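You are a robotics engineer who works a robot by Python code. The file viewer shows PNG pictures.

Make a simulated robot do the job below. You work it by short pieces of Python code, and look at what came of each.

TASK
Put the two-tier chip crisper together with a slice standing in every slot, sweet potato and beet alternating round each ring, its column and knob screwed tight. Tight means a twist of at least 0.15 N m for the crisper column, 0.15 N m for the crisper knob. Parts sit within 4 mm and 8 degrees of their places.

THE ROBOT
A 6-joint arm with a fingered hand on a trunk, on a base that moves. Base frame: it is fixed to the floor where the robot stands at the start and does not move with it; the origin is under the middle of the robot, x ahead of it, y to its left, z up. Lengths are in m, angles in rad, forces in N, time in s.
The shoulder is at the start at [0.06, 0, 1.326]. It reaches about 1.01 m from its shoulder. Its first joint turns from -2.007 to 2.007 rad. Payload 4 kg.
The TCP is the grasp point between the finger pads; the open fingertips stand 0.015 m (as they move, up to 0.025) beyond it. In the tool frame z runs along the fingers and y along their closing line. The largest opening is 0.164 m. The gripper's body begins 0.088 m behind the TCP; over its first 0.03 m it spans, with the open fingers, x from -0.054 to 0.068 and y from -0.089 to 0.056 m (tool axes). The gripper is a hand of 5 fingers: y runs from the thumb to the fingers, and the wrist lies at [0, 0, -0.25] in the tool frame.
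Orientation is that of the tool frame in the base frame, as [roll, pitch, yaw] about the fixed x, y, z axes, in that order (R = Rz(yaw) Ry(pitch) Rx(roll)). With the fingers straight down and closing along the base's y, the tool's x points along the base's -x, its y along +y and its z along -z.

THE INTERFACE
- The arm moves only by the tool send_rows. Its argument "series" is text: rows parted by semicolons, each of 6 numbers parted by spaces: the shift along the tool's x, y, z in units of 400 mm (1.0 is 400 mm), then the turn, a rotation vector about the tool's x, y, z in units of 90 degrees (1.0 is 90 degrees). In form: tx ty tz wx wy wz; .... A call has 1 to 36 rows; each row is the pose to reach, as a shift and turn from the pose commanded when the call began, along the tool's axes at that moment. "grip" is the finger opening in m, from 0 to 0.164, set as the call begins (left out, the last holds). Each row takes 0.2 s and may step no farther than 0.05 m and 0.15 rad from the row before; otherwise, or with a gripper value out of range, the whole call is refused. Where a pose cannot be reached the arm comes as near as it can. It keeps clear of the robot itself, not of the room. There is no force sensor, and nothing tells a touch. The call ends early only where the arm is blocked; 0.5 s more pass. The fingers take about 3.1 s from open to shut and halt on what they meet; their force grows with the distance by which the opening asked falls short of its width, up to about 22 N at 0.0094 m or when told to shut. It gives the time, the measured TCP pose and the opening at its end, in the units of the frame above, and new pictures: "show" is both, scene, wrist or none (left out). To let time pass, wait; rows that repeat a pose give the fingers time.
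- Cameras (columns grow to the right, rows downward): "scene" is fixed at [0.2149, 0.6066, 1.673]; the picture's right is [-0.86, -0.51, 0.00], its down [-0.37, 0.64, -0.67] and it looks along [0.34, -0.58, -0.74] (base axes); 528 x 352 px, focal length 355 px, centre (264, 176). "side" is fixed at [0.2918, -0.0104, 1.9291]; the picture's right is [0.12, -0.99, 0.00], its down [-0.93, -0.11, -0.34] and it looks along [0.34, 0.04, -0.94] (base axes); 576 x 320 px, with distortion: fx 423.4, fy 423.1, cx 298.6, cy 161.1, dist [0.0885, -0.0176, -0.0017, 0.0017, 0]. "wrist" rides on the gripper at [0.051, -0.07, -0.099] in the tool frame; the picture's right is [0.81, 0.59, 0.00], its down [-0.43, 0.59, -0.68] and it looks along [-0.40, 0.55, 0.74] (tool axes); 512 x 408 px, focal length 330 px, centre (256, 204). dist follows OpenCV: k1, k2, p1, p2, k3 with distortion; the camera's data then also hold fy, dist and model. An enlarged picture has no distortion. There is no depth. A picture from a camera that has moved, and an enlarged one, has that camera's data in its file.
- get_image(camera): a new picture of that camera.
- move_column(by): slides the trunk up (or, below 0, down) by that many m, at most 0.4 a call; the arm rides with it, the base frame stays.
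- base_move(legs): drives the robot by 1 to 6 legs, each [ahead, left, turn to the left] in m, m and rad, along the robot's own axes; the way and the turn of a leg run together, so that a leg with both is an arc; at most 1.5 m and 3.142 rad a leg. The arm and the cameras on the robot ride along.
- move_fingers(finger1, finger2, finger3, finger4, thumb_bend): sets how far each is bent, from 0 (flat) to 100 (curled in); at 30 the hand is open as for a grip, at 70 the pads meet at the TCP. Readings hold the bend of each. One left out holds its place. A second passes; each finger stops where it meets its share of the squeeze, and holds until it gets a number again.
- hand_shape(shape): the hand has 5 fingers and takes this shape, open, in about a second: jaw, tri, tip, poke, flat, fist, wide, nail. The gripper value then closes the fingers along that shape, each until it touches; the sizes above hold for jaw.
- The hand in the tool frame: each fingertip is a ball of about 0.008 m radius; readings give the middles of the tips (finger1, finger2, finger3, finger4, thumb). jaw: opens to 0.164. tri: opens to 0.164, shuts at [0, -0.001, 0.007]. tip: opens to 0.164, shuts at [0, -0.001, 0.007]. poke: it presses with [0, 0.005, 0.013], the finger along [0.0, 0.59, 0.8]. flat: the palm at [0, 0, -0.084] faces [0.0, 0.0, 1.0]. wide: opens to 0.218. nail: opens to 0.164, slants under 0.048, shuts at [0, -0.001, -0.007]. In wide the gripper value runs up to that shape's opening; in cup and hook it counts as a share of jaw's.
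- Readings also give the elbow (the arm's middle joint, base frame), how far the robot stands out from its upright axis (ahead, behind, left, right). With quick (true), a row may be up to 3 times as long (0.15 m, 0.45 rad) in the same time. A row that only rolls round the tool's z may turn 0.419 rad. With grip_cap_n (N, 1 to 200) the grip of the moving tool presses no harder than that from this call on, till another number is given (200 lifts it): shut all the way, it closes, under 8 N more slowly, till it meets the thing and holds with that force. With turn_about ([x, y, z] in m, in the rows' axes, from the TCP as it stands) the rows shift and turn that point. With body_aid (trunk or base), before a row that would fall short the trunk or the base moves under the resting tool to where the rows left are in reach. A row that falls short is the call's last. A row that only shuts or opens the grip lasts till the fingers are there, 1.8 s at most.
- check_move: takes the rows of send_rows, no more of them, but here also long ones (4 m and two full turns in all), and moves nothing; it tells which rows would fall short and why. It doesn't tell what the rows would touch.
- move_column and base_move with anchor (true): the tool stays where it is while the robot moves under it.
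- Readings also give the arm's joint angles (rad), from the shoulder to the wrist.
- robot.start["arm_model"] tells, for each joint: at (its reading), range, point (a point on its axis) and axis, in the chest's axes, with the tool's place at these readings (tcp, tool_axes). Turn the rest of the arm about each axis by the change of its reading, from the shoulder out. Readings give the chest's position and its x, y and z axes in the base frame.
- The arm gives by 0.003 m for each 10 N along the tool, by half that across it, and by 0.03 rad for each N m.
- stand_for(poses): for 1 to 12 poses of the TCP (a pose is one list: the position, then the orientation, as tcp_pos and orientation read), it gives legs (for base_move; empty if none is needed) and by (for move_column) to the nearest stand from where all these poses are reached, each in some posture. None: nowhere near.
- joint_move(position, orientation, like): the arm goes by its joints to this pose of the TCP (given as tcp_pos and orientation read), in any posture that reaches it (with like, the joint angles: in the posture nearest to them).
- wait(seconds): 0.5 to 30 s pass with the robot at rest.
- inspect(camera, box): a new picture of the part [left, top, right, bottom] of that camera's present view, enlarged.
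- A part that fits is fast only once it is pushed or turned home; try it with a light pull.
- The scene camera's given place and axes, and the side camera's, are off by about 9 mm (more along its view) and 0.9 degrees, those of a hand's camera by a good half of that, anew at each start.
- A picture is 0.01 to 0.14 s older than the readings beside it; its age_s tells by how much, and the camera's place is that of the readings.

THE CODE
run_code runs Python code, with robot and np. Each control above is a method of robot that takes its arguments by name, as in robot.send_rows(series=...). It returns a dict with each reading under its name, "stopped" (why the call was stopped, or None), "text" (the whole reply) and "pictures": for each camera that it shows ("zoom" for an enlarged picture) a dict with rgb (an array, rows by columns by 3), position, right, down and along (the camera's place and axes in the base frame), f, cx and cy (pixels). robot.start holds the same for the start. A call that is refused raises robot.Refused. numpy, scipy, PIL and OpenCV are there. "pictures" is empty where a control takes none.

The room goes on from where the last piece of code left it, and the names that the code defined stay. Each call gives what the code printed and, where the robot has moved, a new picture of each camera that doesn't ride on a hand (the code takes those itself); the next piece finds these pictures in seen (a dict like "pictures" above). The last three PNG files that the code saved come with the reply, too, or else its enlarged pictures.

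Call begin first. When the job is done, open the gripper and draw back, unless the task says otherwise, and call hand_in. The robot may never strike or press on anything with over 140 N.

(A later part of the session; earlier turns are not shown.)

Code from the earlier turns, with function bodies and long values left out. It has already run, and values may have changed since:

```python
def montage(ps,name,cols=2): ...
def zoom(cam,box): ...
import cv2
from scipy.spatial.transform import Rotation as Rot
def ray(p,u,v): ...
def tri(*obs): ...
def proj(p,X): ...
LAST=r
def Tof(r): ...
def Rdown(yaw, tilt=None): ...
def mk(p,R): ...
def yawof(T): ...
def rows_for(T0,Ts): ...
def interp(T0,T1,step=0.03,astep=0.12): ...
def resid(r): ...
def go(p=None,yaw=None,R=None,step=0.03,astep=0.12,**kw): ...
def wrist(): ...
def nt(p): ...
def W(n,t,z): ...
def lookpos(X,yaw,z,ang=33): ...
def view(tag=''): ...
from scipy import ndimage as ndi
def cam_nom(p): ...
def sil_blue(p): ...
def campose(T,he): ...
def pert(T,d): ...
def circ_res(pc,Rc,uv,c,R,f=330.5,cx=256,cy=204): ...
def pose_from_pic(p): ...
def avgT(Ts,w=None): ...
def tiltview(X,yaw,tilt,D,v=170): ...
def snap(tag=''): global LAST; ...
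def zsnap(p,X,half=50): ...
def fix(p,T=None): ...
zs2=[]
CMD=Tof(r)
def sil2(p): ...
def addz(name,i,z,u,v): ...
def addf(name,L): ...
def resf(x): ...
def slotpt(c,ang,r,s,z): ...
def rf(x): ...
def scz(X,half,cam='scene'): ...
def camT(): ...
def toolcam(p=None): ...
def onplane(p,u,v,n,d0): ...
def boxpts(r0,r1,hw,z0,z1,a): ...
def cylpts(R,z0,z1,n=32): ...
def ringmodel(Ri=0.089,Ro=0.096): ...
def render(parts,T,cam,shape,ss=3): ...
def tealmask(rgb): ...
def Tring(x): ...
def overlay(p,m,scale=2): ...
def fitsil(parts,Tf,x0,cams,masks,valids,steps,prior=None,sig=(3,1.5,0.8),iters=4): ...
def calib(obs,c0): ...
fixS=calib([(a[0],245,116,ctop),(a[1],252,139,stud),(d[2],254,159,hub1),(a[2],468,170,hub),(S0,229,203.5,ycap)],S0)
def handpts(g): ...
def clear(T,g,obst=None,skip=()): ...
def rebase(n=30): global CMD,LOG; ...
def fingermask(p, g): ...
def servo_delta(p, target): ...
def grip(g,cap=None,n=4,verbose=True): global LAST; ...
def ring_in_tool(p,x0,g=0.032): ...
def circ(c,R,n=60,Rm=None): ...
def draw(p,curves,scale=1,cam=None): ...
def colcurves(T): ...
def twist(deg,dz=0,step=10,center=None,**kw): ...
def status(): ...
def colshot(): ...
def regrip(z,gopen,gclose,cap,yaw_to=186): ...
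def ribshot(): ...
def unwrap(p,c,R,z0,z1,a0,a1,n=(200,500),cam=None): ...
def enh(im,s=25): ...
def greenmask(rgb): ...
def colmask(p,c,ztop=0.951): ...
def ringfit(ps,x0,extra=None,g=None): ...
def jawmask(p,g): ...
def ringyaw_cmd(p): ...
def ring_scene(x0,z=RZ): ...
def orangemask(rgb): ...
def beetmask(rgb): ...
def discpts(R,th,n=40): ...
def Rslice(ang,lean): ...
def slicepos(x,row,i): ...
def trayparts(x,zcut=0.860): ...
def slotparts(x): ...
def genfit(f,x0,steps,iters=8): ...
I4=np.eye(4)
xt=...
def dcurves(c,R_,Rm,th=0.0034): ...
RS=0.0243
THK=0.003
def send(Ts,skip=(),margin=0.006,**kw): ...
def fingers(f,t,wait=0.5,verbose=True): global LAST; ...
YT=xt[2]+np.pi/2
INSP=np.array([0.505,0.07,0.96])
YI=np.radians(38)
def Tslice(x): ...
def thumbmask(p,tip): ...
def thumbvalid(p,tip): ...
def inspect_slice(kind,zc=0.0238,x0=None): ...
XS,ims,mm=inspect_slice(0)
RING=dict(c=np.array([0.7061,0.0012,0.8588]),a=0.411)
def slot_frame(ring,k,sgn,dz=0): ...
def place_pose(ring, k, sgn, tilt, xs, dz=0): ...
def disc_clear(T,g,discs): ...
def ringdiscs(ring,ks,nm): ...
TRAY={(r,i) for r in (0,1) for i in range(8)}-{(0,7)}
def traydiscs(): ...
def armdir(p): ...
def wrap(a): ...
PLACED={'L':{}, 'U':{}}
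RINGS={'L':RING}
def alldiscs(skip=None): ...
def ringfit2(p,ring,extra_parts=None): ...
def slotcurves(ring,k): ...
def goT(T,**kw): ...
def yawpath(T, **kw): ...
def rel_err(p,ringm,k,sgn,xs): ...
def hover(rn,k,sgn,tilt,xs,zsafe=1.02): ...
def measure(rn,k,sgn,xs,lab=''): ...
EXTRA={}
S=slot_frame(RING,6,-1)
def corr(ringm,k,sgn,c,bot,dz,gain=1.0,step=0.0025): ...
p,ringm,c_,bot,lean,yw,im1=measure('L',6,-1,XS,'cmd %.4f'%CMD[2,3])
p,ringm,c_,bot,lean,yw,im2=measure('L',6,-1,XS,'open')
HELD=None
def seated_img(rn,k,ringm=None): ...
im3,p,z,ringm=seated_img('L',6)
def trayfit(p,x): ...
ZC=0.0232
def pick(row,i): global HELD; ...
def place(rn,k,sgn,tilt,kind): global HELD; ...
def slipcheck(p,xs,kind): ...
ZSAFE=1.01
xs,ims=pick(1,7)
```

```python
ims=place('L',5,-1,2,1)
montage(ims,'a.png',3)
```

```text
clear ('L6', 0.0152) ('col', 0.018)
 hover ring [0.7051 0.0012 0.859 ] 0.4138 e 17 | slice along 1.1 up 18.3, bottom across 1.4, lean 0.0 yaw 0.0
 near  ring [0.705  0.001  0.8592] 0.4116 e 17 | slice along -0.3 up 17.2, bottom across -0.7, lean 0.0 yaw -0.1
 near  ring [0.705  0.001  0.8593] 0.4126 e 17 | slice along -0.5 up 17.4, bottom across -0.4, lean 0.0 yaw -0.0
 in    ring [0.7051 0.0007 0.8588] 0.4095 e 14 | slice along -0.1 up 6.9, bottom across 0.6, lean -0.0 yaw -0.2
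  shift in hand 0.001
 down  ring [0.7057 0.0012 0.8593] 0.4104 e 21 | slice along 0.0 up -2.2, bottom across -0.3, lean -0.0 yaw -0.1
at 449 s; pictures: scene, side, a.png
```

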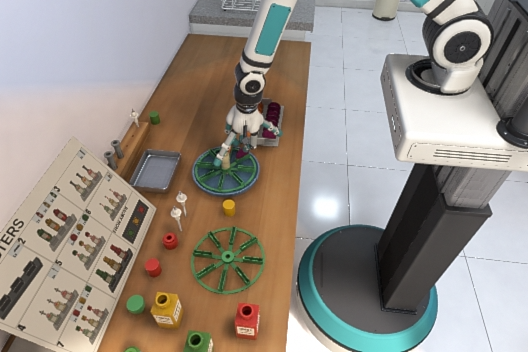

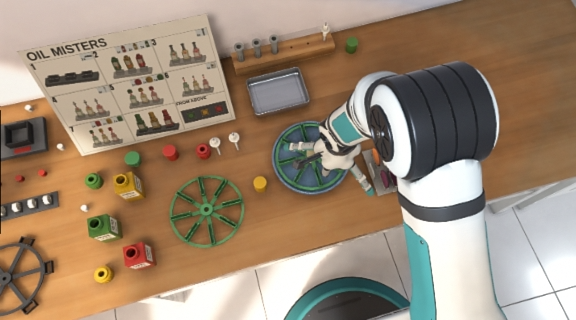

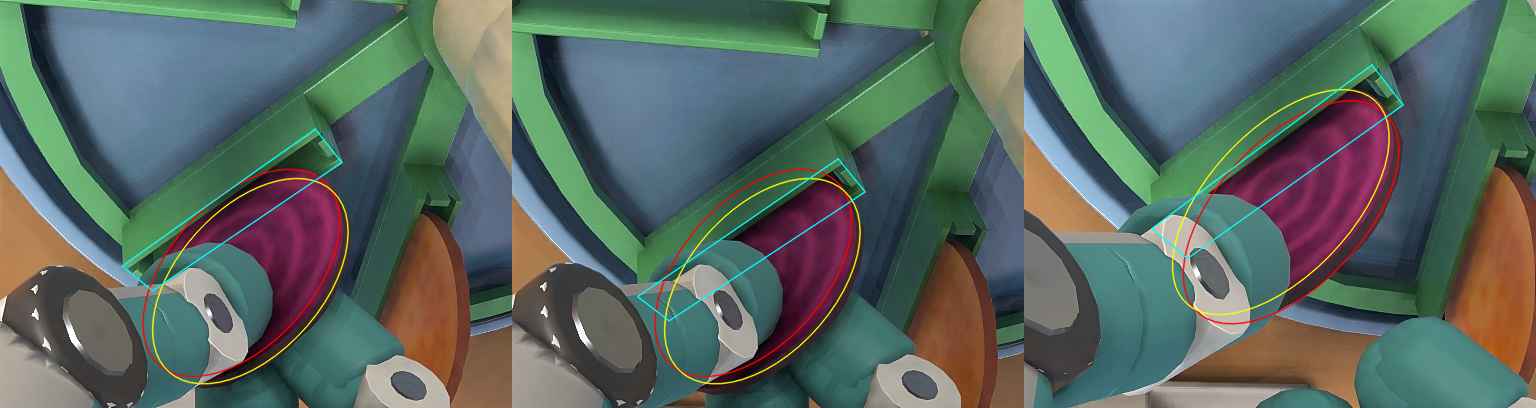

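```python
def do(rn,k,sgn,tilt,i):
    kind=k%2
    xs,ims=pick(kind,i)
    ims2=place(rn,k,sgn,tilt,kind)
    return [ims[0],ims[1],ims2[2]]
out=[]
out+=do('L',7,-1,3,6)
out+=do('L',0,1,3,6)
montage(out,'a.png',3)
```

```text
pick 1 6 tray off [-0.   0.1 -0.2] move [ -0.5  -0.  -13.3] e 41 [[0.009, 0.0102, 0.0075], [-0.0079, 0.0121, 0.0062], [-0.0004, -0.0178, 0.0063]]
  in tool [ 0.4  0.6 23.5] tray off [ 0.3  0.1 -0.1]
slice c mm [ 0.  -0.6 24.5] lean 7.2 yaw 0.7 deg off [-2.4  1.9] pinch y 1.5 vs 0.8 err 417
clear ('L6', 0.0142) ('col', 0.0206)
 hover ring [ 0.7067 -0.0002  0.8593] 0.4126 e 86 | slice along 0.2 up 19.5, bottom across 0.8, lean -0.1 yaw -0.0
 near  ring [0.7068 0.0001 0.8591] 0.4116 e 75 | slice along -0.7 up 16.0, bottom across 0.2, lean -0.1 yaw -0.0
 in    ring [0.7062 0.0001 0.8588] 0.4106 e 77 | slice along -0.1 up 7.5, bottom across 0.1, lean -0.1 yaw -0.1
  shift in hand 0.02
 down  ring [0.7066 0.0009 0.8592] 0.4077 e 56 | slice along -0.7 up -3.6, bottom across 0.0, lean -0.1 yaw -0.2
pick 0 6 tray off [-0.2 -0.1 -0.1] move [ -0.7   0.3 -13.8] e 21 [[0.0076, 0.0107, 0.007], [-0.0076, 0.0118, 0.0065], [0.0003, -0.0197, 0.0056]]
  in tool [ 0.6 -0.6 23.7] tray off [-0.   0.2 -0.2]
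slice c mm [ 0.3 -1.1 24.8] lean 7.6 yaw 0.4 deg off [ 1.9 -1.2] pinch y 1.2 vs 0.8 err 302
clear ('L7', 0.017) ('col', 0.0199)
 hover ring [0.7061 0.0011 0.8588] 0.4075 e 79 | slice along 0.5 up 19.6, bottom across -0.1, lean -0.1 yaw -0.4
 near  ring [0.7067 0.002  0.8594] 0.4076 e 71 | slice along 0.0 up 16.2, bottom across -0.3, lean -0.1 yaw -0.4
 in    ring [0.7063 0.0016 0.8584] 0.4072 e 96 | slice along 0.2 up 6.4, bottom across -0.6, lean -0.1 yaw -0.5
  shift in hand 0.102
 down  ring [0.7067 0.0009 0.859 ] 0.4067 e 40 | slice along 0.3 up -1.1, bottom across 0.2, lean -0.2 yaw -0.5
at 533 s; pictures: scene, side, a.png
```

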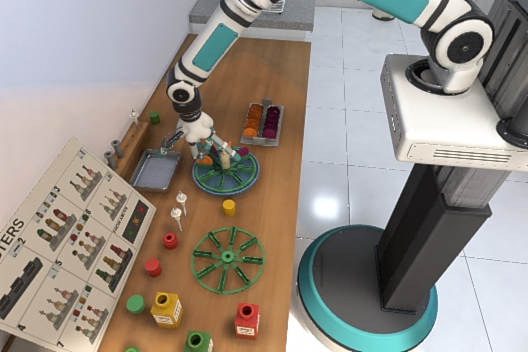

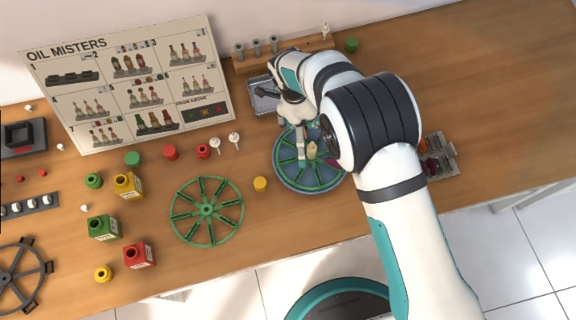

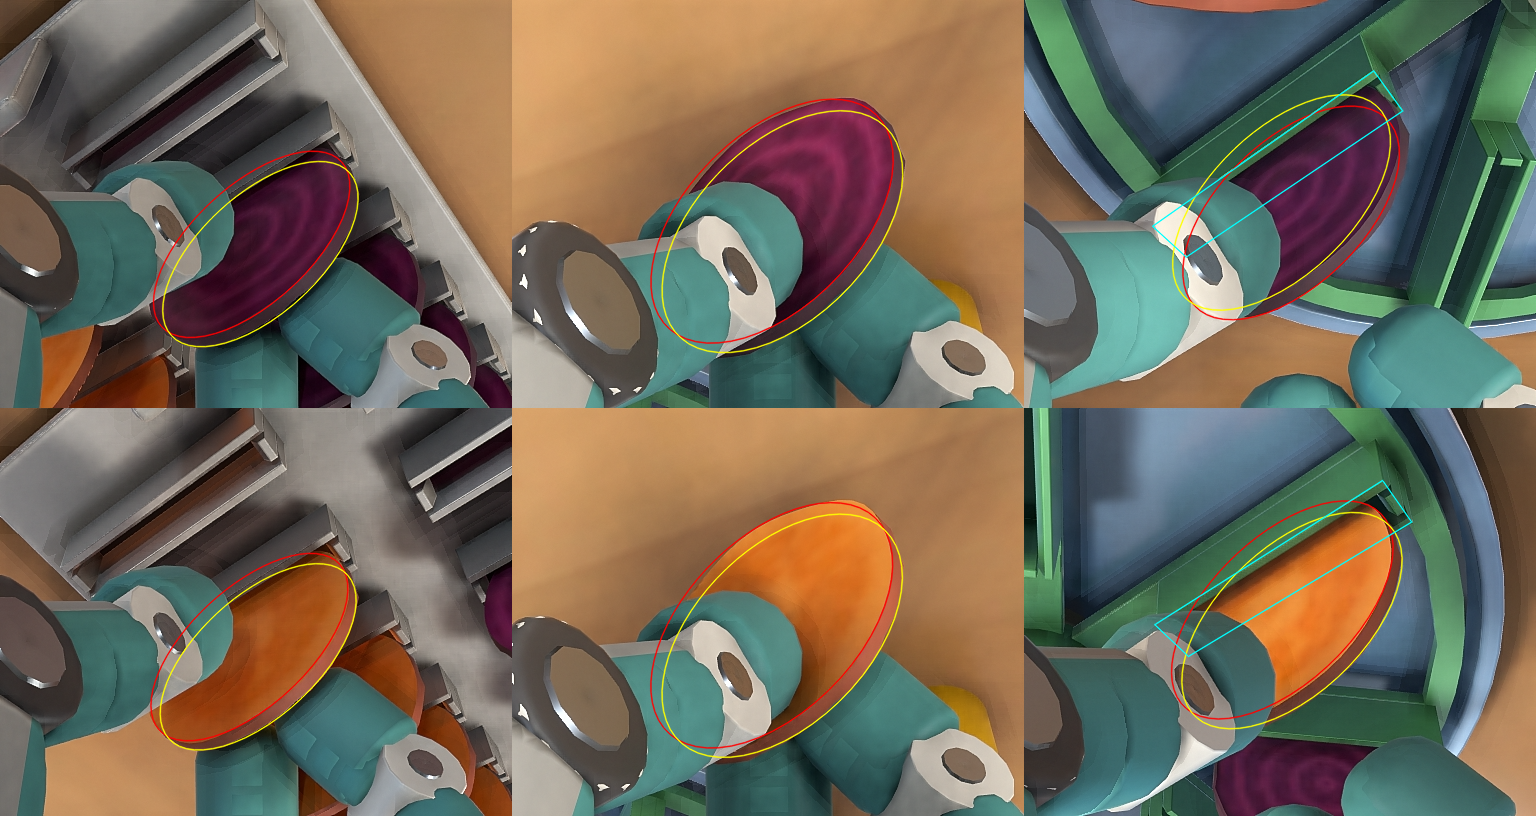

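```python
RING['a']=0.408;ZSAFE=1.02
out=[]
out+=do('L',1,-1,10,5)
out+=do('L',2,1,8,5)
montage(out,'a.png',3)
```

```text
pick 1 5 tray off [ 1.   0.4 -0.2] move [ -1.9   0.  -13.5] e 72 [[0.0076, 0.0122, 0.0073], [-0.0082, 0.0116, 0.0069], [-0.0007, -0.0177, 0.0068]]
  in tool [-0.5  0.1 23.8] tray off [ 0.5  0.7 -0.1]
slice c mm [-0.9 -1.2 25.3] lean 6.8 yaw 1.2 deg off [1.  0.2] pinch y 0.8 vs 1.2 err 474
clear ('L6', 0.0153) ('col', 0.0228)
 hover ring [0.7073 0.0006 0.86  ] 0.4072 e 1570 | slice along -0.3 up 18.9, bottom across 0.7, lean 0.1 yaw 0.0
 near  ring [0.707  0.0013 0.8594] 0.4090 e 1610 | slice along 0.3 up 16.0, bottom across -0.4, lean 0.2 yaw 0.1
 in    ring [0.7068 0.0012 0.8592] 0.4119 e 1713 | slice along -0.8 up 7.0, bottom across -0.3, lean 0.2 yaw 0.3
  shift in hand 0.013
 down  ring [0.7074 0.0016 0.8595] 0.4117 e 1859 | slice along 0.2 up -2.7, bottom across 0.7, lean 0.2 yaw 0.3
pick 0 5 tray off [0.2 0.2 0.1] move [ -0.    0.  -14.7] e 28 [[0.008, 0.0124, 0.0069], [-0.0082, 0.0109, 0.007], [-0.0002, -0.0189, 0.006]]
  in tool [ 0.5 -0.7 23.2] tray off [ 0.2  0.3 -0. ]
slice c mm [ 1.  -2.7 23.3] lean 9.8 yaw -1.8 deg off [-2.4  3.8] pinch y 0.1 vs 0.5 err 218
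clear ('L5', 0.0072) ('ycap', 0.0159)
 hover ring [0.7069 0.0013 0.8593] 0.4078 e 398 | slice along -0.4 up 19.7, bottom across 0.1, lean -0.1 yaw -0.1
 near  ring [0.7061 0.0018 0.8576] 0.4096 e 332 | slice along 0.7 up 17.0, bottom across 0.4, lean -0.1 yaw -0.0
 in    ring [0.7063 0.0012 0.8589] 0.4109 e 454 | slice along 0.6 up 5.8, bottom across 0.8, lean -0.1 yaw 0.1
  shift in hand 0.104
 down  ring [0.7072 0.0012 0.8582] 0.4067 e 413 | slice along -0.1 up -1.7, bottom across -0.0, lean -0.1 yaw -0.2
at 619 s; pictures: scene, side, a.png
```

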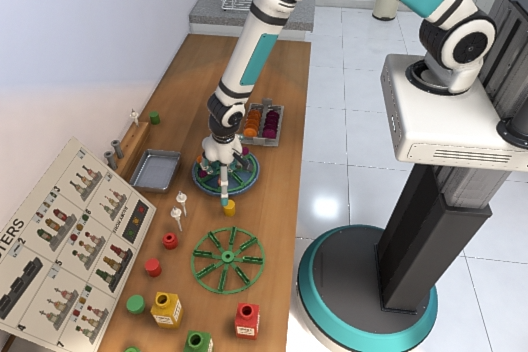

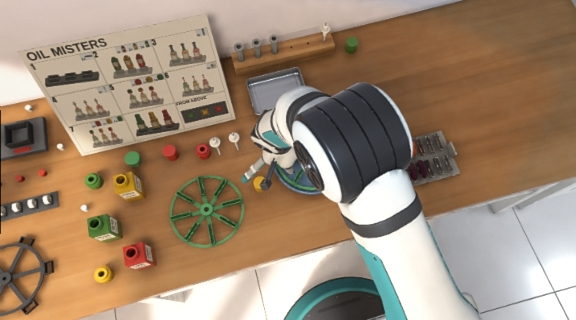

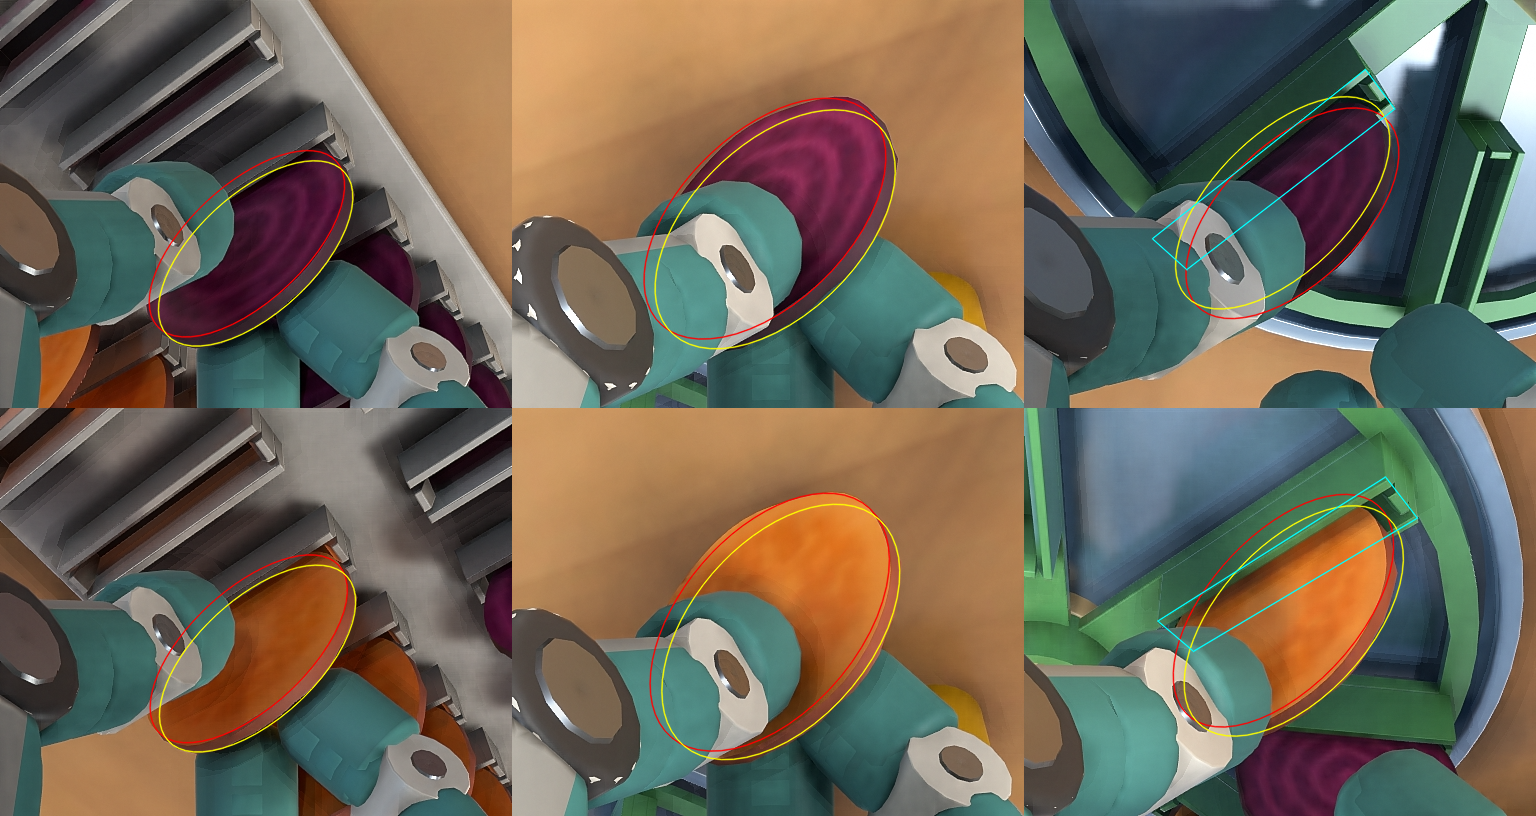

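```python
out=[]
out+=do('L',3,1,11,4)
out+=do('L',4,1,11,4)
montage(out,'a.png',3)
```

```text
pick 1 4 tray off [-0.1  0.3 -0.1] move [  0.1  -0.7 -13.5] e 17 [[0.0095, 0.0113, 0.0064], [-0.0095, 0.0105, 0.0075], [0.0002, -0.018, 0.0061]]
  in tool [-0.4  1.  23. ] tray off [ 0.4 -0.6 -0.1]
slice c mm [-0.9 -1.3 23.2] lean 7.8 yaw -0.8 deg off [ 1.  -0.9] pinch y 0.9 vs 0.9 err 501
clear ('L6', 0.0146) ('col', 0.0215)
 hover ring [0.7062 0.0004 0.8591] 0.4160 e 46 | slice along -0.5 up 20.0, bottom across 2.5, lean -0.0 yaw 0.5
 near  ring [0.7052 0.0007 0.8588] 0.4174 e 22 | slice along -0.2 up 16.6, bottom across -0.1, lean -0.0 yaw 0.6
 in    ring [0.7059 0.0004 0.8587] 0.4119 e 23 | slice along -0.0 up 5.6, bottom across -0.9, lean -0.1 yaw 0.3
  shift in hand 0.03
 down  ring [0.7061 0.0003 0.8594] 0.4076 e 18 | slice along -0.7 up -1.7, bottom across -0.5, lean -0.0 yaw 0.1
pick 0 4 tray off [ 0.   0.1 -0.1] move [ -1.   -0.  -14.3] e 21 [[0.0088, 0.011, 0.0074], [-0.0085, 0.012, 0.0071], [-0.0003, -0.0181, 0.0072]]
  in tool [ 0.2 -0.3 23. ] tray off [0.2 0.4 0. ]
slice c mm [ 0.8 -1.8 23.6] lean 6.2 yaw 1.2 deg off [-2.6  0.8] pinch y -0.0 vs 0.6 err 357
clear ('L5', 0.0173) ('col', 0.0183)
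 hover ring [0.7069 0.0006 0.8588] 0.4127 e 874 | slice along 0.0 up 19.2, bottom across 0.4, lean -0.1 yaw 0.2
 near  ring [0.7065 0.0012 0.859 ] 0.4132 e 793 | slice along -0.3 up 16.3, bottom across 0.3, lean -0.1 yaw 0.2
 in    ring [0.7064 0.0009 0.8583] 0.4150 e 659 | slice along -0.1 up 8.2, bottom across 0.4, lean -0.1 yaw 0.3
  shift in hand 0.283
Traceback (most recent call last):
  File "code67", line 3, in <module>
    out+=do('L',4,1,11,4)
         ~~^^^^^^^^^^^^^^
  File "code65", line 4, in do
    ims2=place(rn,k,sgn,tilt,kind)
  File "code63", line 52, in place
    if sh>0.22: montage([im0,im1,im2],'a.png',3);raise RuntimeError('slice moved in hand')
                                                 ^^^^^^^^^^^^^^^^^^^^^^^^^^^^^^^^^^^^^^^^^
RuntimeError: slice moved in hand
at 694 s; pictures: scene, side, a.png
```

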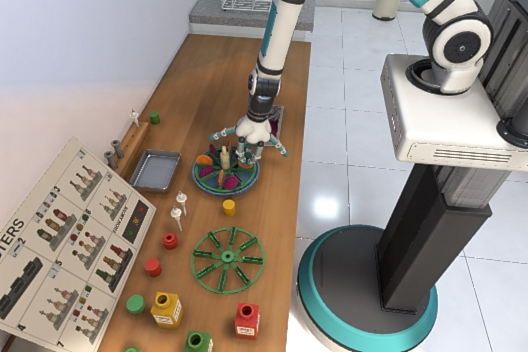

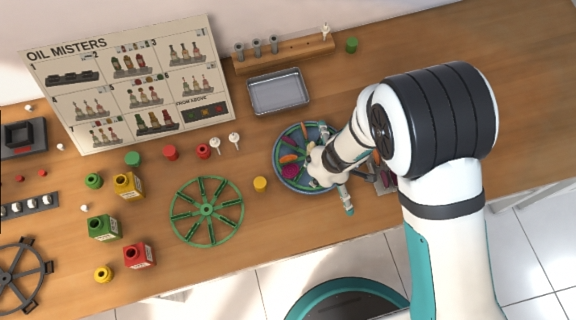

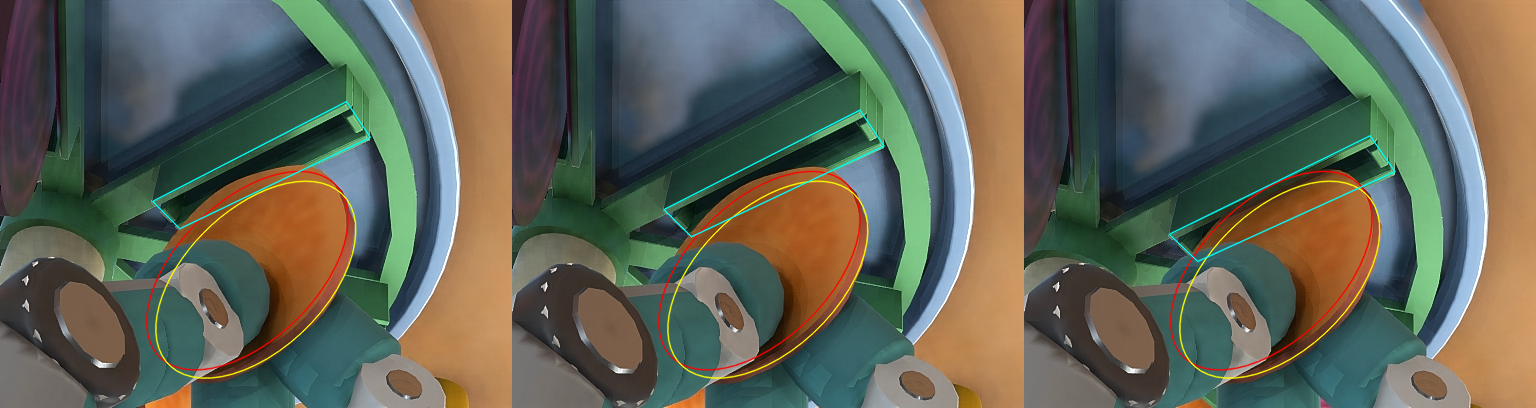

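```python
xs=HELD
go(CMD[:3,3]+[0,0,-0.0107],step=0.0018,verbose=False)
p,ringm,c,bot,lean,yw,im3=measure('L',4,1,xs,' down ')
fingers(66,65.5,0.5,False);HELD=None;PLACED['L'][4]=0
go(CMD[:3,3]+[0,0,0.025],step=0.005,verbose=False)
im4,p,z,ringm=seated_img('L',4)
go([CMD[0,3],CMD[1,3],1.02],verbose=False)
robot.send_rows(series='0 0 0 0 0 0',grip=0.14);robot.wait(seconds=3);GAPM=0.14
def survey(rn,yaws,z,ang=30):
    ims=[];res=[]
    for yd in yaws:
        y=np.radians(yd);yawpath(mk(lookpos(RINGS[rn]['c']+[0,0,0.02],y,z,ang),Rdown(y)),verbose=False)
        p=snap();zz=zsnap(p,RINGS[rn]['c']+[0,0,0.025],135);res.append((p,zz))
    return res
sv=survey('L',[130,40,-50],1.02)
for p,zz in sv:
    ringm,e,v=ringfit2(p,RING,lambda c:fingermask(c,0.14));print(ringm,e);cv=[]
    for k in range(8):
        S=slot_frame(ringm,k,1);cv+=dcurves(S[:3,3],RS,S[:3,:3],THK)[:1]
    zz['ov']=draw(zz,cv,1.5)
montage([zz['ov'] for p,zz in sv]+[im4],'a.png',2)
```

```text
down  ring [0.7062 0.0008 0.8587] 0.4133 e 665 | slice along -1.1 up -2.8, bottom across 0.6, lean -0.1 yaw 0.2
{'c': array([0.7068, 0.0007, 0.8592]), 'a': np.float64(0.41478138612507265)} 844.8834228515625
{'c': array([0.705 , 0.0015, 0.8596]), 'a': np.float64(0.39045243093326004)} 528.6802368164062
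{'c': array([0.7069, 0.0012, 0.8608]), 'a': np.float64(0.4363053601686525)} 505.6959533691406
at 713 s; pictures: scene, side, a.png
```

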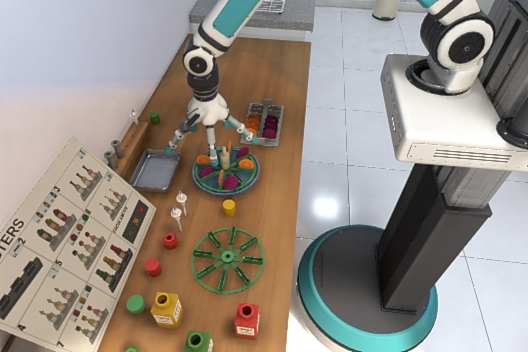

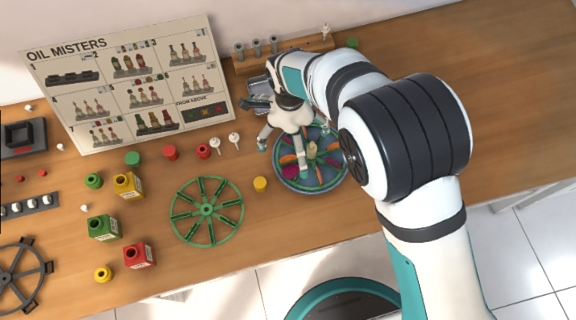

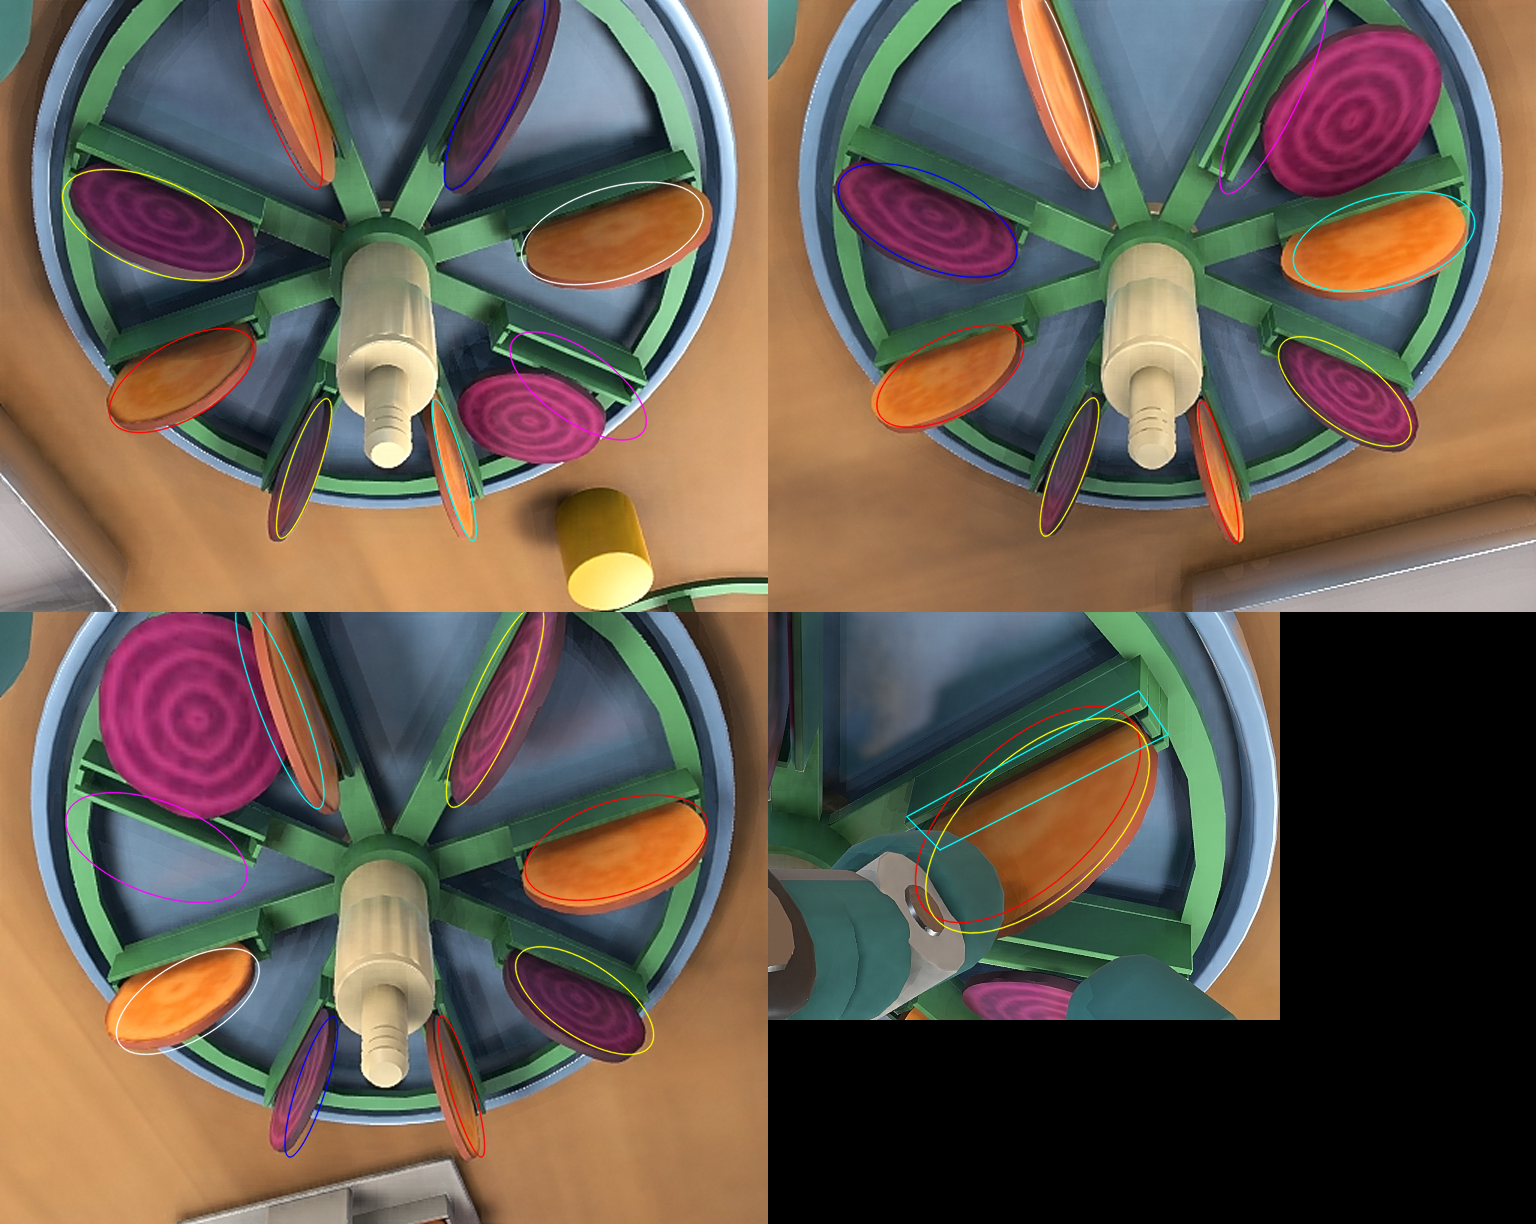

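```python
del PLACED['L'][3]
cams=[fix(zz) for p,zz in sv]
c0,e=tri((cams[0],533/1.5,419/1.5),(cams[1],(1354-768)/1.5,118/1.5),(cams[2],197/1.5,(718-612)/1.5));print(c0,e)
RING=RINGS['L']=dict(c=np.array([0.7063,0.0010,0.8590]),a=0.411)
def Tfall(x): return mk(x[:3],Rot.from_rotvec([x[3],x[4],0]).as_matrix()@Rot.from_euler('x',np.pi/2).as_matrix())
ms=[beetmask(c['rgb']) for c in cams]
va=[]
for c in cams:
    near=render([np.array([c0+0.032*np.array(v)/np.linalg.norm(v) for v in np.random.RandomState(0).randn(200,3)])],I4,c,(408,512),1)>0.5
    va.append((near&~ndi.binary_dilation(orangemask(c['rgb'])>0.5,iterations=3)).astype(np.float32))
xf,e=fitsil([discpts(RS,THK)],Tfall,[*c0,0,0],cams,ms,va,[4e-4]*3+[0.02]*2,sig=(8,4,1.5),iters=6)
TF=Tfall(xf);nF=TF[:3,1]*np.sign(TF[2,1]);print(xf,e,'normal',nF,'tilt',np.degrees(np.arccos(nF[2])),'az',np.degrees(np.arctan2(nF[1],nF[0])))
d=xf[:2]-RING['c'][:2];print('r',np.linalg.norm(d),'ang',np.degrees(np.arctan2(d[1],d[0])),'slot2/3',np.degrees(0.411)+90,np.degrees(0.411)+135)
montage([draw(c,dcurves(TF[:3,3],RS,TF[:3,:3],THK),1,c) for c in cams]+[scz(xf[:3],25),scz(xf[:3],30,'side')],'a.png',3)
```

```text
[0.653  0.0505 0.8707] [0.0007264258725593457, 0.0009552434184382905, 0.0009082247725505032]
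[ 0.6531  0.0502  0.8708 -0.3054  0.2183] 369.3380126953125 normal [0.2132 0.2983 0.9304] tilt 21.506838682754886 az 54.44844718290576
r 0.07244949210730385 ang 137.23600489189047 slot2/3 113.54856537987683 158.54856537987683
at 713 s; pictures: a.png
```

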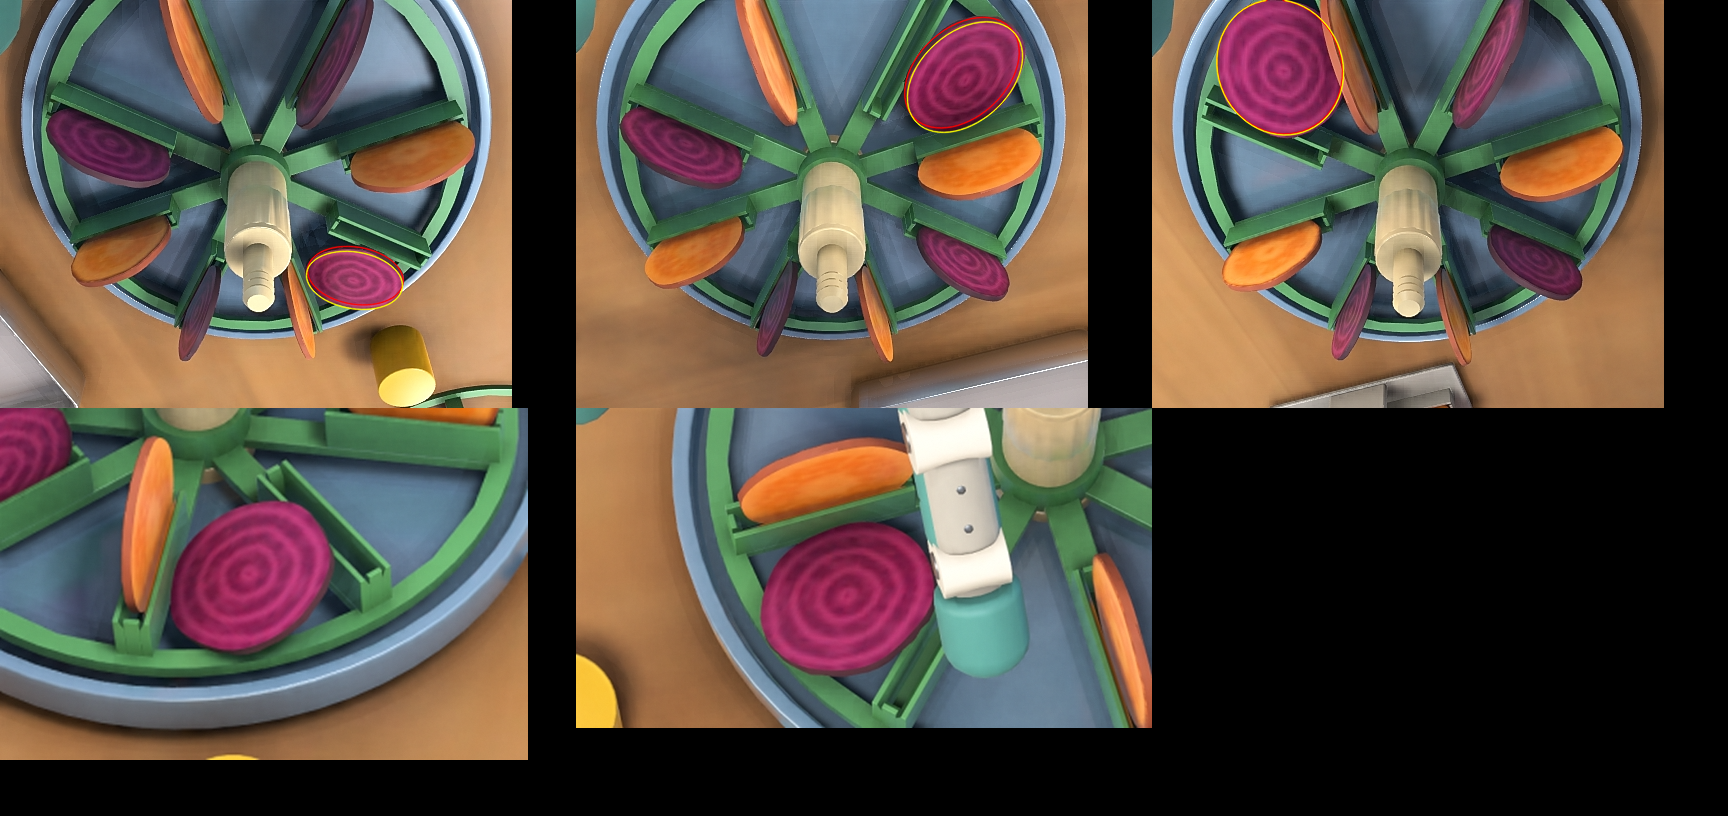

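```python
def on_cyl(p,u,v,c,R):
    o,d=ray(p,u,v);a_=d[:2]@d[:2];b_=2*d[:2]@(o[:2]-c);c_=(o[:2]-c)@(o[:2]-c)-R*R;s=(-b_-np.sqrt(b_*b_-4*a_*c_))/(2*a_);return o+s*d
for i,(u,v0,v1) in [(4,(257,40,61)),(5,(257,96.5,116.5)),(2,(256,34.5,54))]:
    f_=fix(zs2[i]);print(on_cyl(f_,u,v0,np.array([0.7005,0.0001]),0.016)[2],on_cyl(f_,u,v1,np.array([0.7005,0.0001]),0.016)[2])
go([CMD[0,3],CMD[1,3],1.05],verbose=False)
yawpath(mk([0.58,0.04,1.06],Rdown(np.radians(20))),verbose=False)
robot.move_fingers(finger1=64,finger2=64,finger3=0,finger4=64,thumb_bend=64);LAST=robot.wait(seconds=6);print(LAST['fingertips'],LAST['bend'])
p=snap();montage([p,scz(CMD[:3,3]+[0,0,0.04],75)],'a.png',2)
```

```text
0.8502540813057711 0.8560408230350535
0.8529714591966293 0.8584500299927237
0.850640079782442 0.8571053272142163
[[0.0265, -0.0083, 0.0073], [0.012, 0.017, 0.0074], [-0.0649, 0.089, -0.0056], [-0.0241, -0.0084, 0.0072], [-0.0006, -0.0208, 0.0071]] [60.0, 64.0, 14.0, 61.0, 64.0]
at 724 s; pictures: scene, side, a.png
```

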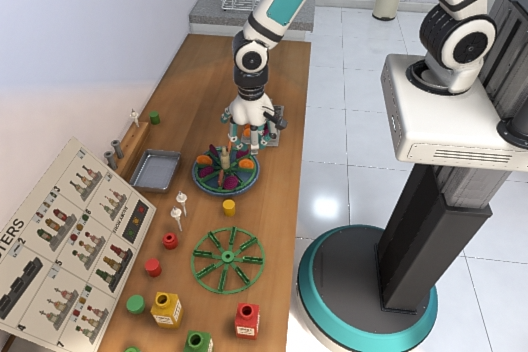

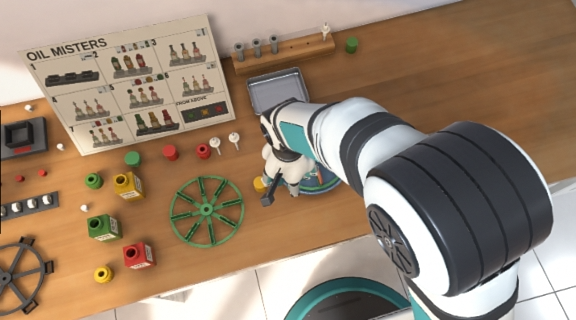

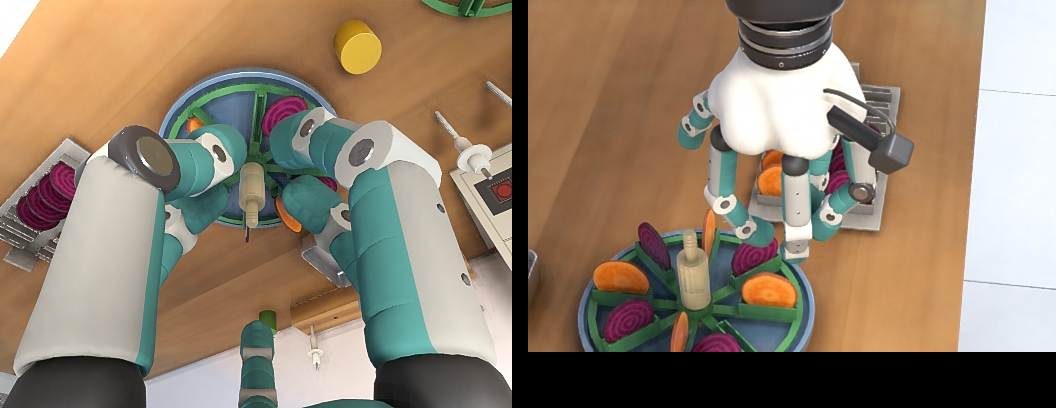

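```python
robot.move_fingers(finger1=58,finger2=60,finger3=0,finger4=58,thumb_bend=60);LAST=robot.wait(seconds=4);print(LAST['fingertips'],LAST['bend'])
TIP3=np.array(LAST['fingertips'][2])
_handpts=handpts
def handpts_poke(g):
    P=[]
    def seg(a,b,r,n=5):
        for s in np.linspace(0,1,n): P.append(list(np.array(a)*(1-s)+np.array(b)*s)+[r])
    d=np.array([np.cos(np.radians(126)),np.sin(np.radians(126)),0]);seg(TIP3,d*0.047+[0,0,-0.09],0.0102,16)
    for ang in (54,-18,198,270):
        d=np.array([np.cos(np.radians(ang)),np.sin(np.radians(ang)),0]);r=0.031
        k1=d*(r+0.013)+[0,0,-0.010];k2=d*(r+0.034)+[0,0,-0.04]
        seg(d*r+[0,0,0.007],k1,0.0098);seg(k1,k2,0.0105);seg(k2,d*0.047+[0,0,-0.09],0.012)
    P+=[[0,0,-0.115,0.06],[0.058,-0.08,-0.112,0.025]]
    return np.array(P)
handpts=handpts_poke
th3=RING['a']+3*np.pi/4;U3=np.array([np.cos(th3),np.sin(th3),0]);V3=np.array([np.sin(th3),-np.cos(th3),0])
def uvz(u,v,z): return np.r_[RING['c'][:2],z]+U3*u+V3*v
def touv(X): d=X-RING['c'];return np.array([d@U3,d@V3,X[2]])
def pokeR(A,tau):
    A=np.radians(A);R=Rdown(A+np.radians(216));ax=np.cross([0,0,-1.],[np.cos(A),np.sin(A),0]);return Rot.from_rotvec(ax*np.radians(tau)).as_matrix()@R
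def pokeT(X,R): return mk(X-R@TIP3,R)
print('slice',touv(xf[:3]))
for A in (150,170,190,210):
    R=pokeR(A,38)
    for X in [uvz(0.0675,0.027,0.881),uvz(0.064,0.036,0.864),uvz(0.064,0.02,0.864)]:
        T=pokeT(X,R);print(A,T[:3,3],disc_clear(T,0,alldiscs()),clear(T,0))
RP=pokeR(180,38);fd=RP@(TIP3-np.array([np.cos(np.radians(126))*0.047,np.sin(np.radians(126))*0.047,-0.09]));print('finger dir',fd/np.linalg.norm(fd))
yawpath(pokeT(uvz(0.0675,0.027,0.99),RP));
goT(pokeT(uvz(0.0675,0.027,0.93),RP),step=0.012);goT(pokeT(uvz(0.0675,0.027,0.893),RP),step=0.006)
def tipcirc(p,cam,X):
    return circ(X,0.008,40,np.stack([cam['right'],cam['down'],cam['along']],1))
def pokeview(extra=[]):
    p=snap();X=(p['T']@np.r_[LAST['fingertips'][2],1])[:3];print('tip uvz',touv(X),'cmd',touv((CMD@np.r_[TIP3,1])[:3]),LAST['fingertips'][2])
    z=zsnap(p,uvz(0.065,0.02,0.872),85);s=zoom('scene',[211,165,255,195]);cs=fixS(s)
    return p,z,s,[draw(z,[tipcirc(z,fix(z),X)]+extra),draw(s,[tipcirc(s,cs,X)]+extra,1,cs)]
p,z,s,ims=pokeview(dcurves(TF[:3,3],RS,TF[:3,:3],THK));montage(ims,'a.png',2)
```

```text
[[0.0324, -0.0112, 0.0061], [0.0175, 0.0232, 0.006], [-0.0689, 0.093, -0.0102], [-0.0321, -0.0094, 0.0067], [0.0, -0.0279, 0.0068]] [57.0, 60.0, 9.0, 57.0, 60.0]
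slice [0.0675 0.0263 0.8708]
150 [0.5695 0.1005 0.9442] ('L2', 0.0169) ('colb', 0.0486)
150 [0.576  0.1076 0.9272] ('L2', 0.0081) ('ycap', 0.032)
150 [0.5702 0.0927 0.9272] ('L2', 0.0194) ('ycap', 0.0323)
170 [0.5575 0.0688 0.9442] ('L2', 0.0169) ('colb', 0.0486)
170 [0.5641 0.0759 0.9272] ('L2', 0.0081) ('ycap', 0.0384)
170 [0.5582 0.061  0.9272] ('L2', 0.0194) ('colb', 0.0429)
190 [0.5572 0.0349 0.9442] ('L2', 0.0169) ('colb', 0.0486)
190 [0.5637 0.042  0.9272] ('L2', 0.0081) ('col', 0.0466)
190 [0.5579 0.0272 0.9272] ('L2', 0.0194) ('colb', 0.0429)
210 [0.5684 0.003  0.9442] ('L2', 0.0169) ('colb', 0.0486)
210 [0.5749 0.0101 0.9272] ('L2', 0.0081) ('col', 0.0409)
210 [ 0.5691 -0.0048  0.9272] ('L2', 0.0194) ('col', 0.0397)
finger dir [ 0.0478 -0.0102 -0.9988]
at [0.5549 0.0521 1.0524] yaw 42.7 res mm [-1.   0.2 -0.8] mrad [-1.1 -0.7  0.2] gap 0.0226 q [-0.105, 0.78, 0.0, 1.712, 0.328, 1.26, -0.307]
at [0.5548 0.0514 0.9927] yaw 42.7 res mm [-1.1 -0.5 -0.5] mrad [-1.1 -0.7 -1.8] gap 0.0226 q [-0.103, 0.906, 0.0, 1.672, 0.337, 1.178, -0.337]
at [0.5553 0.0536 0.9556] yaw 42.7 res mm [-0.6  1.7 -0.6] mrad [-1.1 -0.7  0.2] gap 0.0226 q [-0.105, 0.993, 0.0, 1.63, 0.344, 1.136, -0.353]
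tip uvz [0.0666 0.0302 0.8934] cmd [0.0675 0.027  0.893 ] [-0.0687, 0.095, -0.0114]
at 736 s; pictures: scene, side, a.png
```

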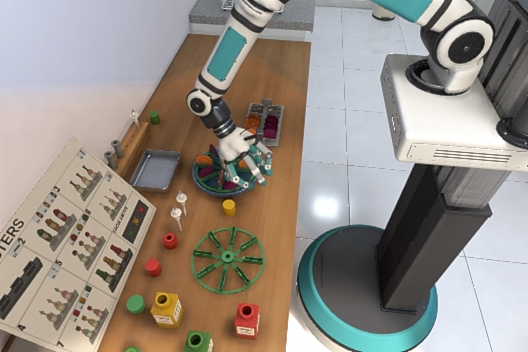

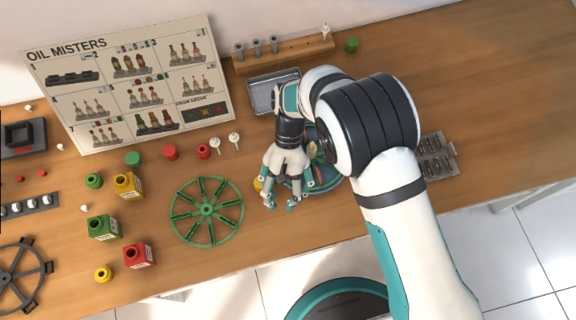

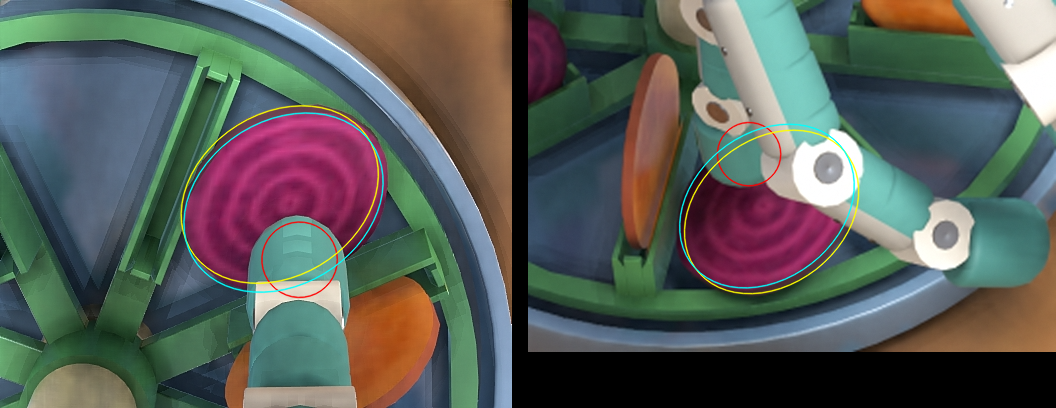

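```python
def mv(du,dv,dz,step=0.0015): go(CMD[:3,3]+(U3*du+V3*dv)*1e-3+[0,0,dz*1e-3],step=step,verbose=False)
def fitfall(ps,x0,prior=None):
    cams=[];ms=[];va=[]
    for c in ps:
        near=render([np.array([np.array(x0[:3])+0.034*np.array(v)/np.linalg.norm(v) for v in np.random.RandomState(0).randn(200,3)])],I4,c,c['rgb'].shape[:2],1)>0.5
        g=c['rgb'].astype(float);white=(g.min(2)>120)&(g.max(2)-g.min(2)<45)
        occ=ndi.binary_dilation((orangemask(c['rgb'])>0.5)|ndi.binary_opening(tealmask(c['rgb'])|white,iterations=2),iterations=3)
        cams.append(c);ms.append(beetmask(c['rgb']));va.append((near&~occ).astype(np.float32))
    x,e=fitsil([discpts(RS,THK)],Tfall,x0,cams,ms,va,[4e-4]*3+[0.02]*2,sig=(10,5,2),iters=6,prior=prior)
    T=Tfall(x);n=T[:3,1]*np.sign(T[2,1]);print('slice uvz',touv(x[:3]),'tilt %.1f'%np.degrees(np.arccos(n[2])),'n_uv',np.round([n@U3,n@V3],2),'e %.0f'%e)
    return x,T
mv(0,0,-11,0.003);mv(0,0,-3.3)
p,z,s,ims0=pokeview(dcurves(TF[:3,3],RS,TF[:3,:3],THK))
mv(-3,-4,0.6,0.001)
p,z,s,ims=pokeview(dcurves(TF[:3,3],RS,TF[:3,:3],THK));xf2,TF2=fitfall([fix(z),fixS(s)],xf);montage(ims0+ims,'a.png',2)
```

```text
tip uvz [0.065  0.0294 0.8788] cmd [0.0675 0.027  0.8787] [-0.069, 0.0955, -0.012]
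tip uvz [0.0642 0.0263 0.8795] cmd [0.0645 0.023  0.8793] [-0.067, 0.0949, -0.0102]
slice uvz [0.067  0.0268 0.8705] tilt 22.5 n_uv [-0.15  0.35] e 230
at 741 s; pictures: scene, side, a.png
```

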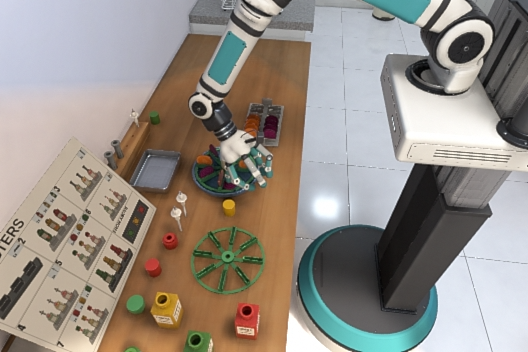

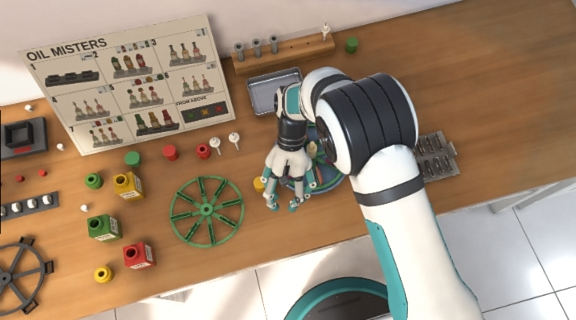

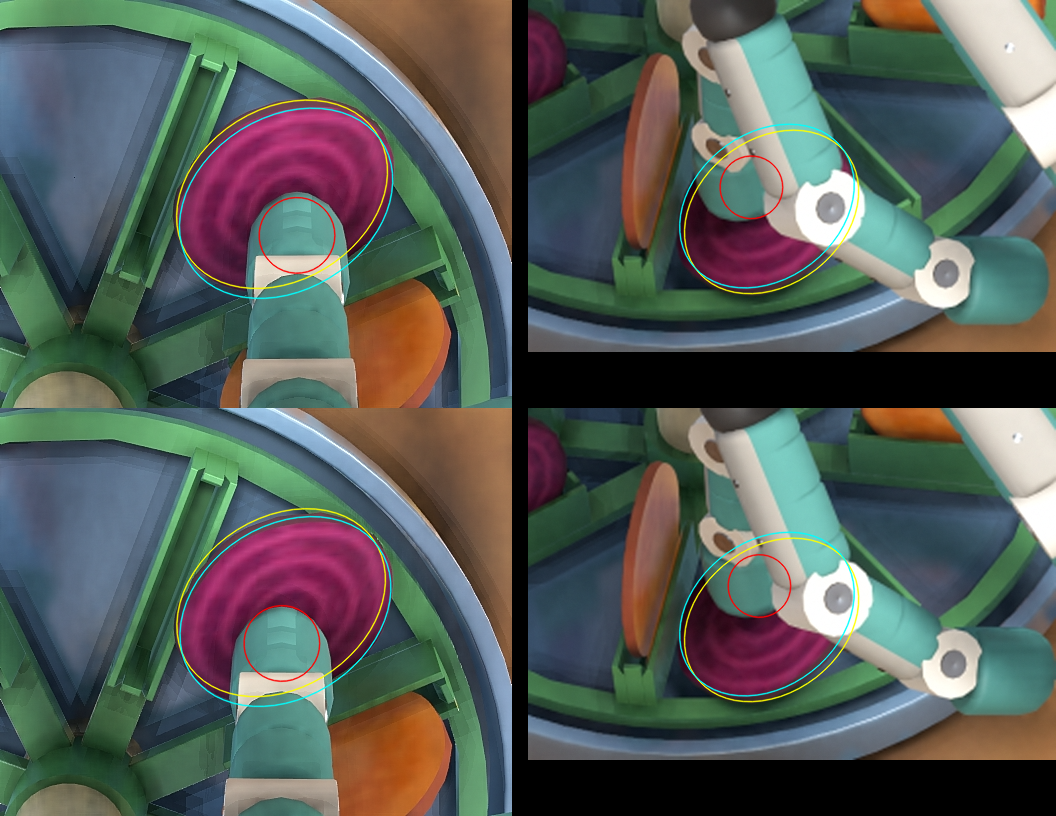

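```python
mv(0,1.5,-2.3)
p,z,s,ims0=pokeview(dcurves(TF[:3,3],RS,TF[:3,:3],THK));xf2,TF2=fitfall([fix(z),fixS(s)],xf)
mv(-2,-4,0.5,0.001)
p,z,s,ims=pokeview(dcurves(TF[:3,3],RS,TF[:3,:3],THK));xf2,TF2=fitfall([fix(z),fixS(s)],xf);montage(ims0+ims,'a.png',2)
```

```text
tip uvz [0.0636 0.0265 0.8785] cmd [0.0645 0.0245 0.877 ] [-0.0679, 0.0947, -0.0098]
slice uvz [0.0666 0.0264 0.8701] tilt 26.2 n_uv [-0.23  0.38] e 351
tip uvz [0.0582 0.0253 0.8776] cmd [0.0625 0.0205 0.8775] [-0.0701, 0.0971, -0.0115]
slice uvz [0.067  0.026  0.8712] tilt 33.6 n_uv [-0.32  0.45] e 166
at 745 s; pictures: scene, side, a.png
```

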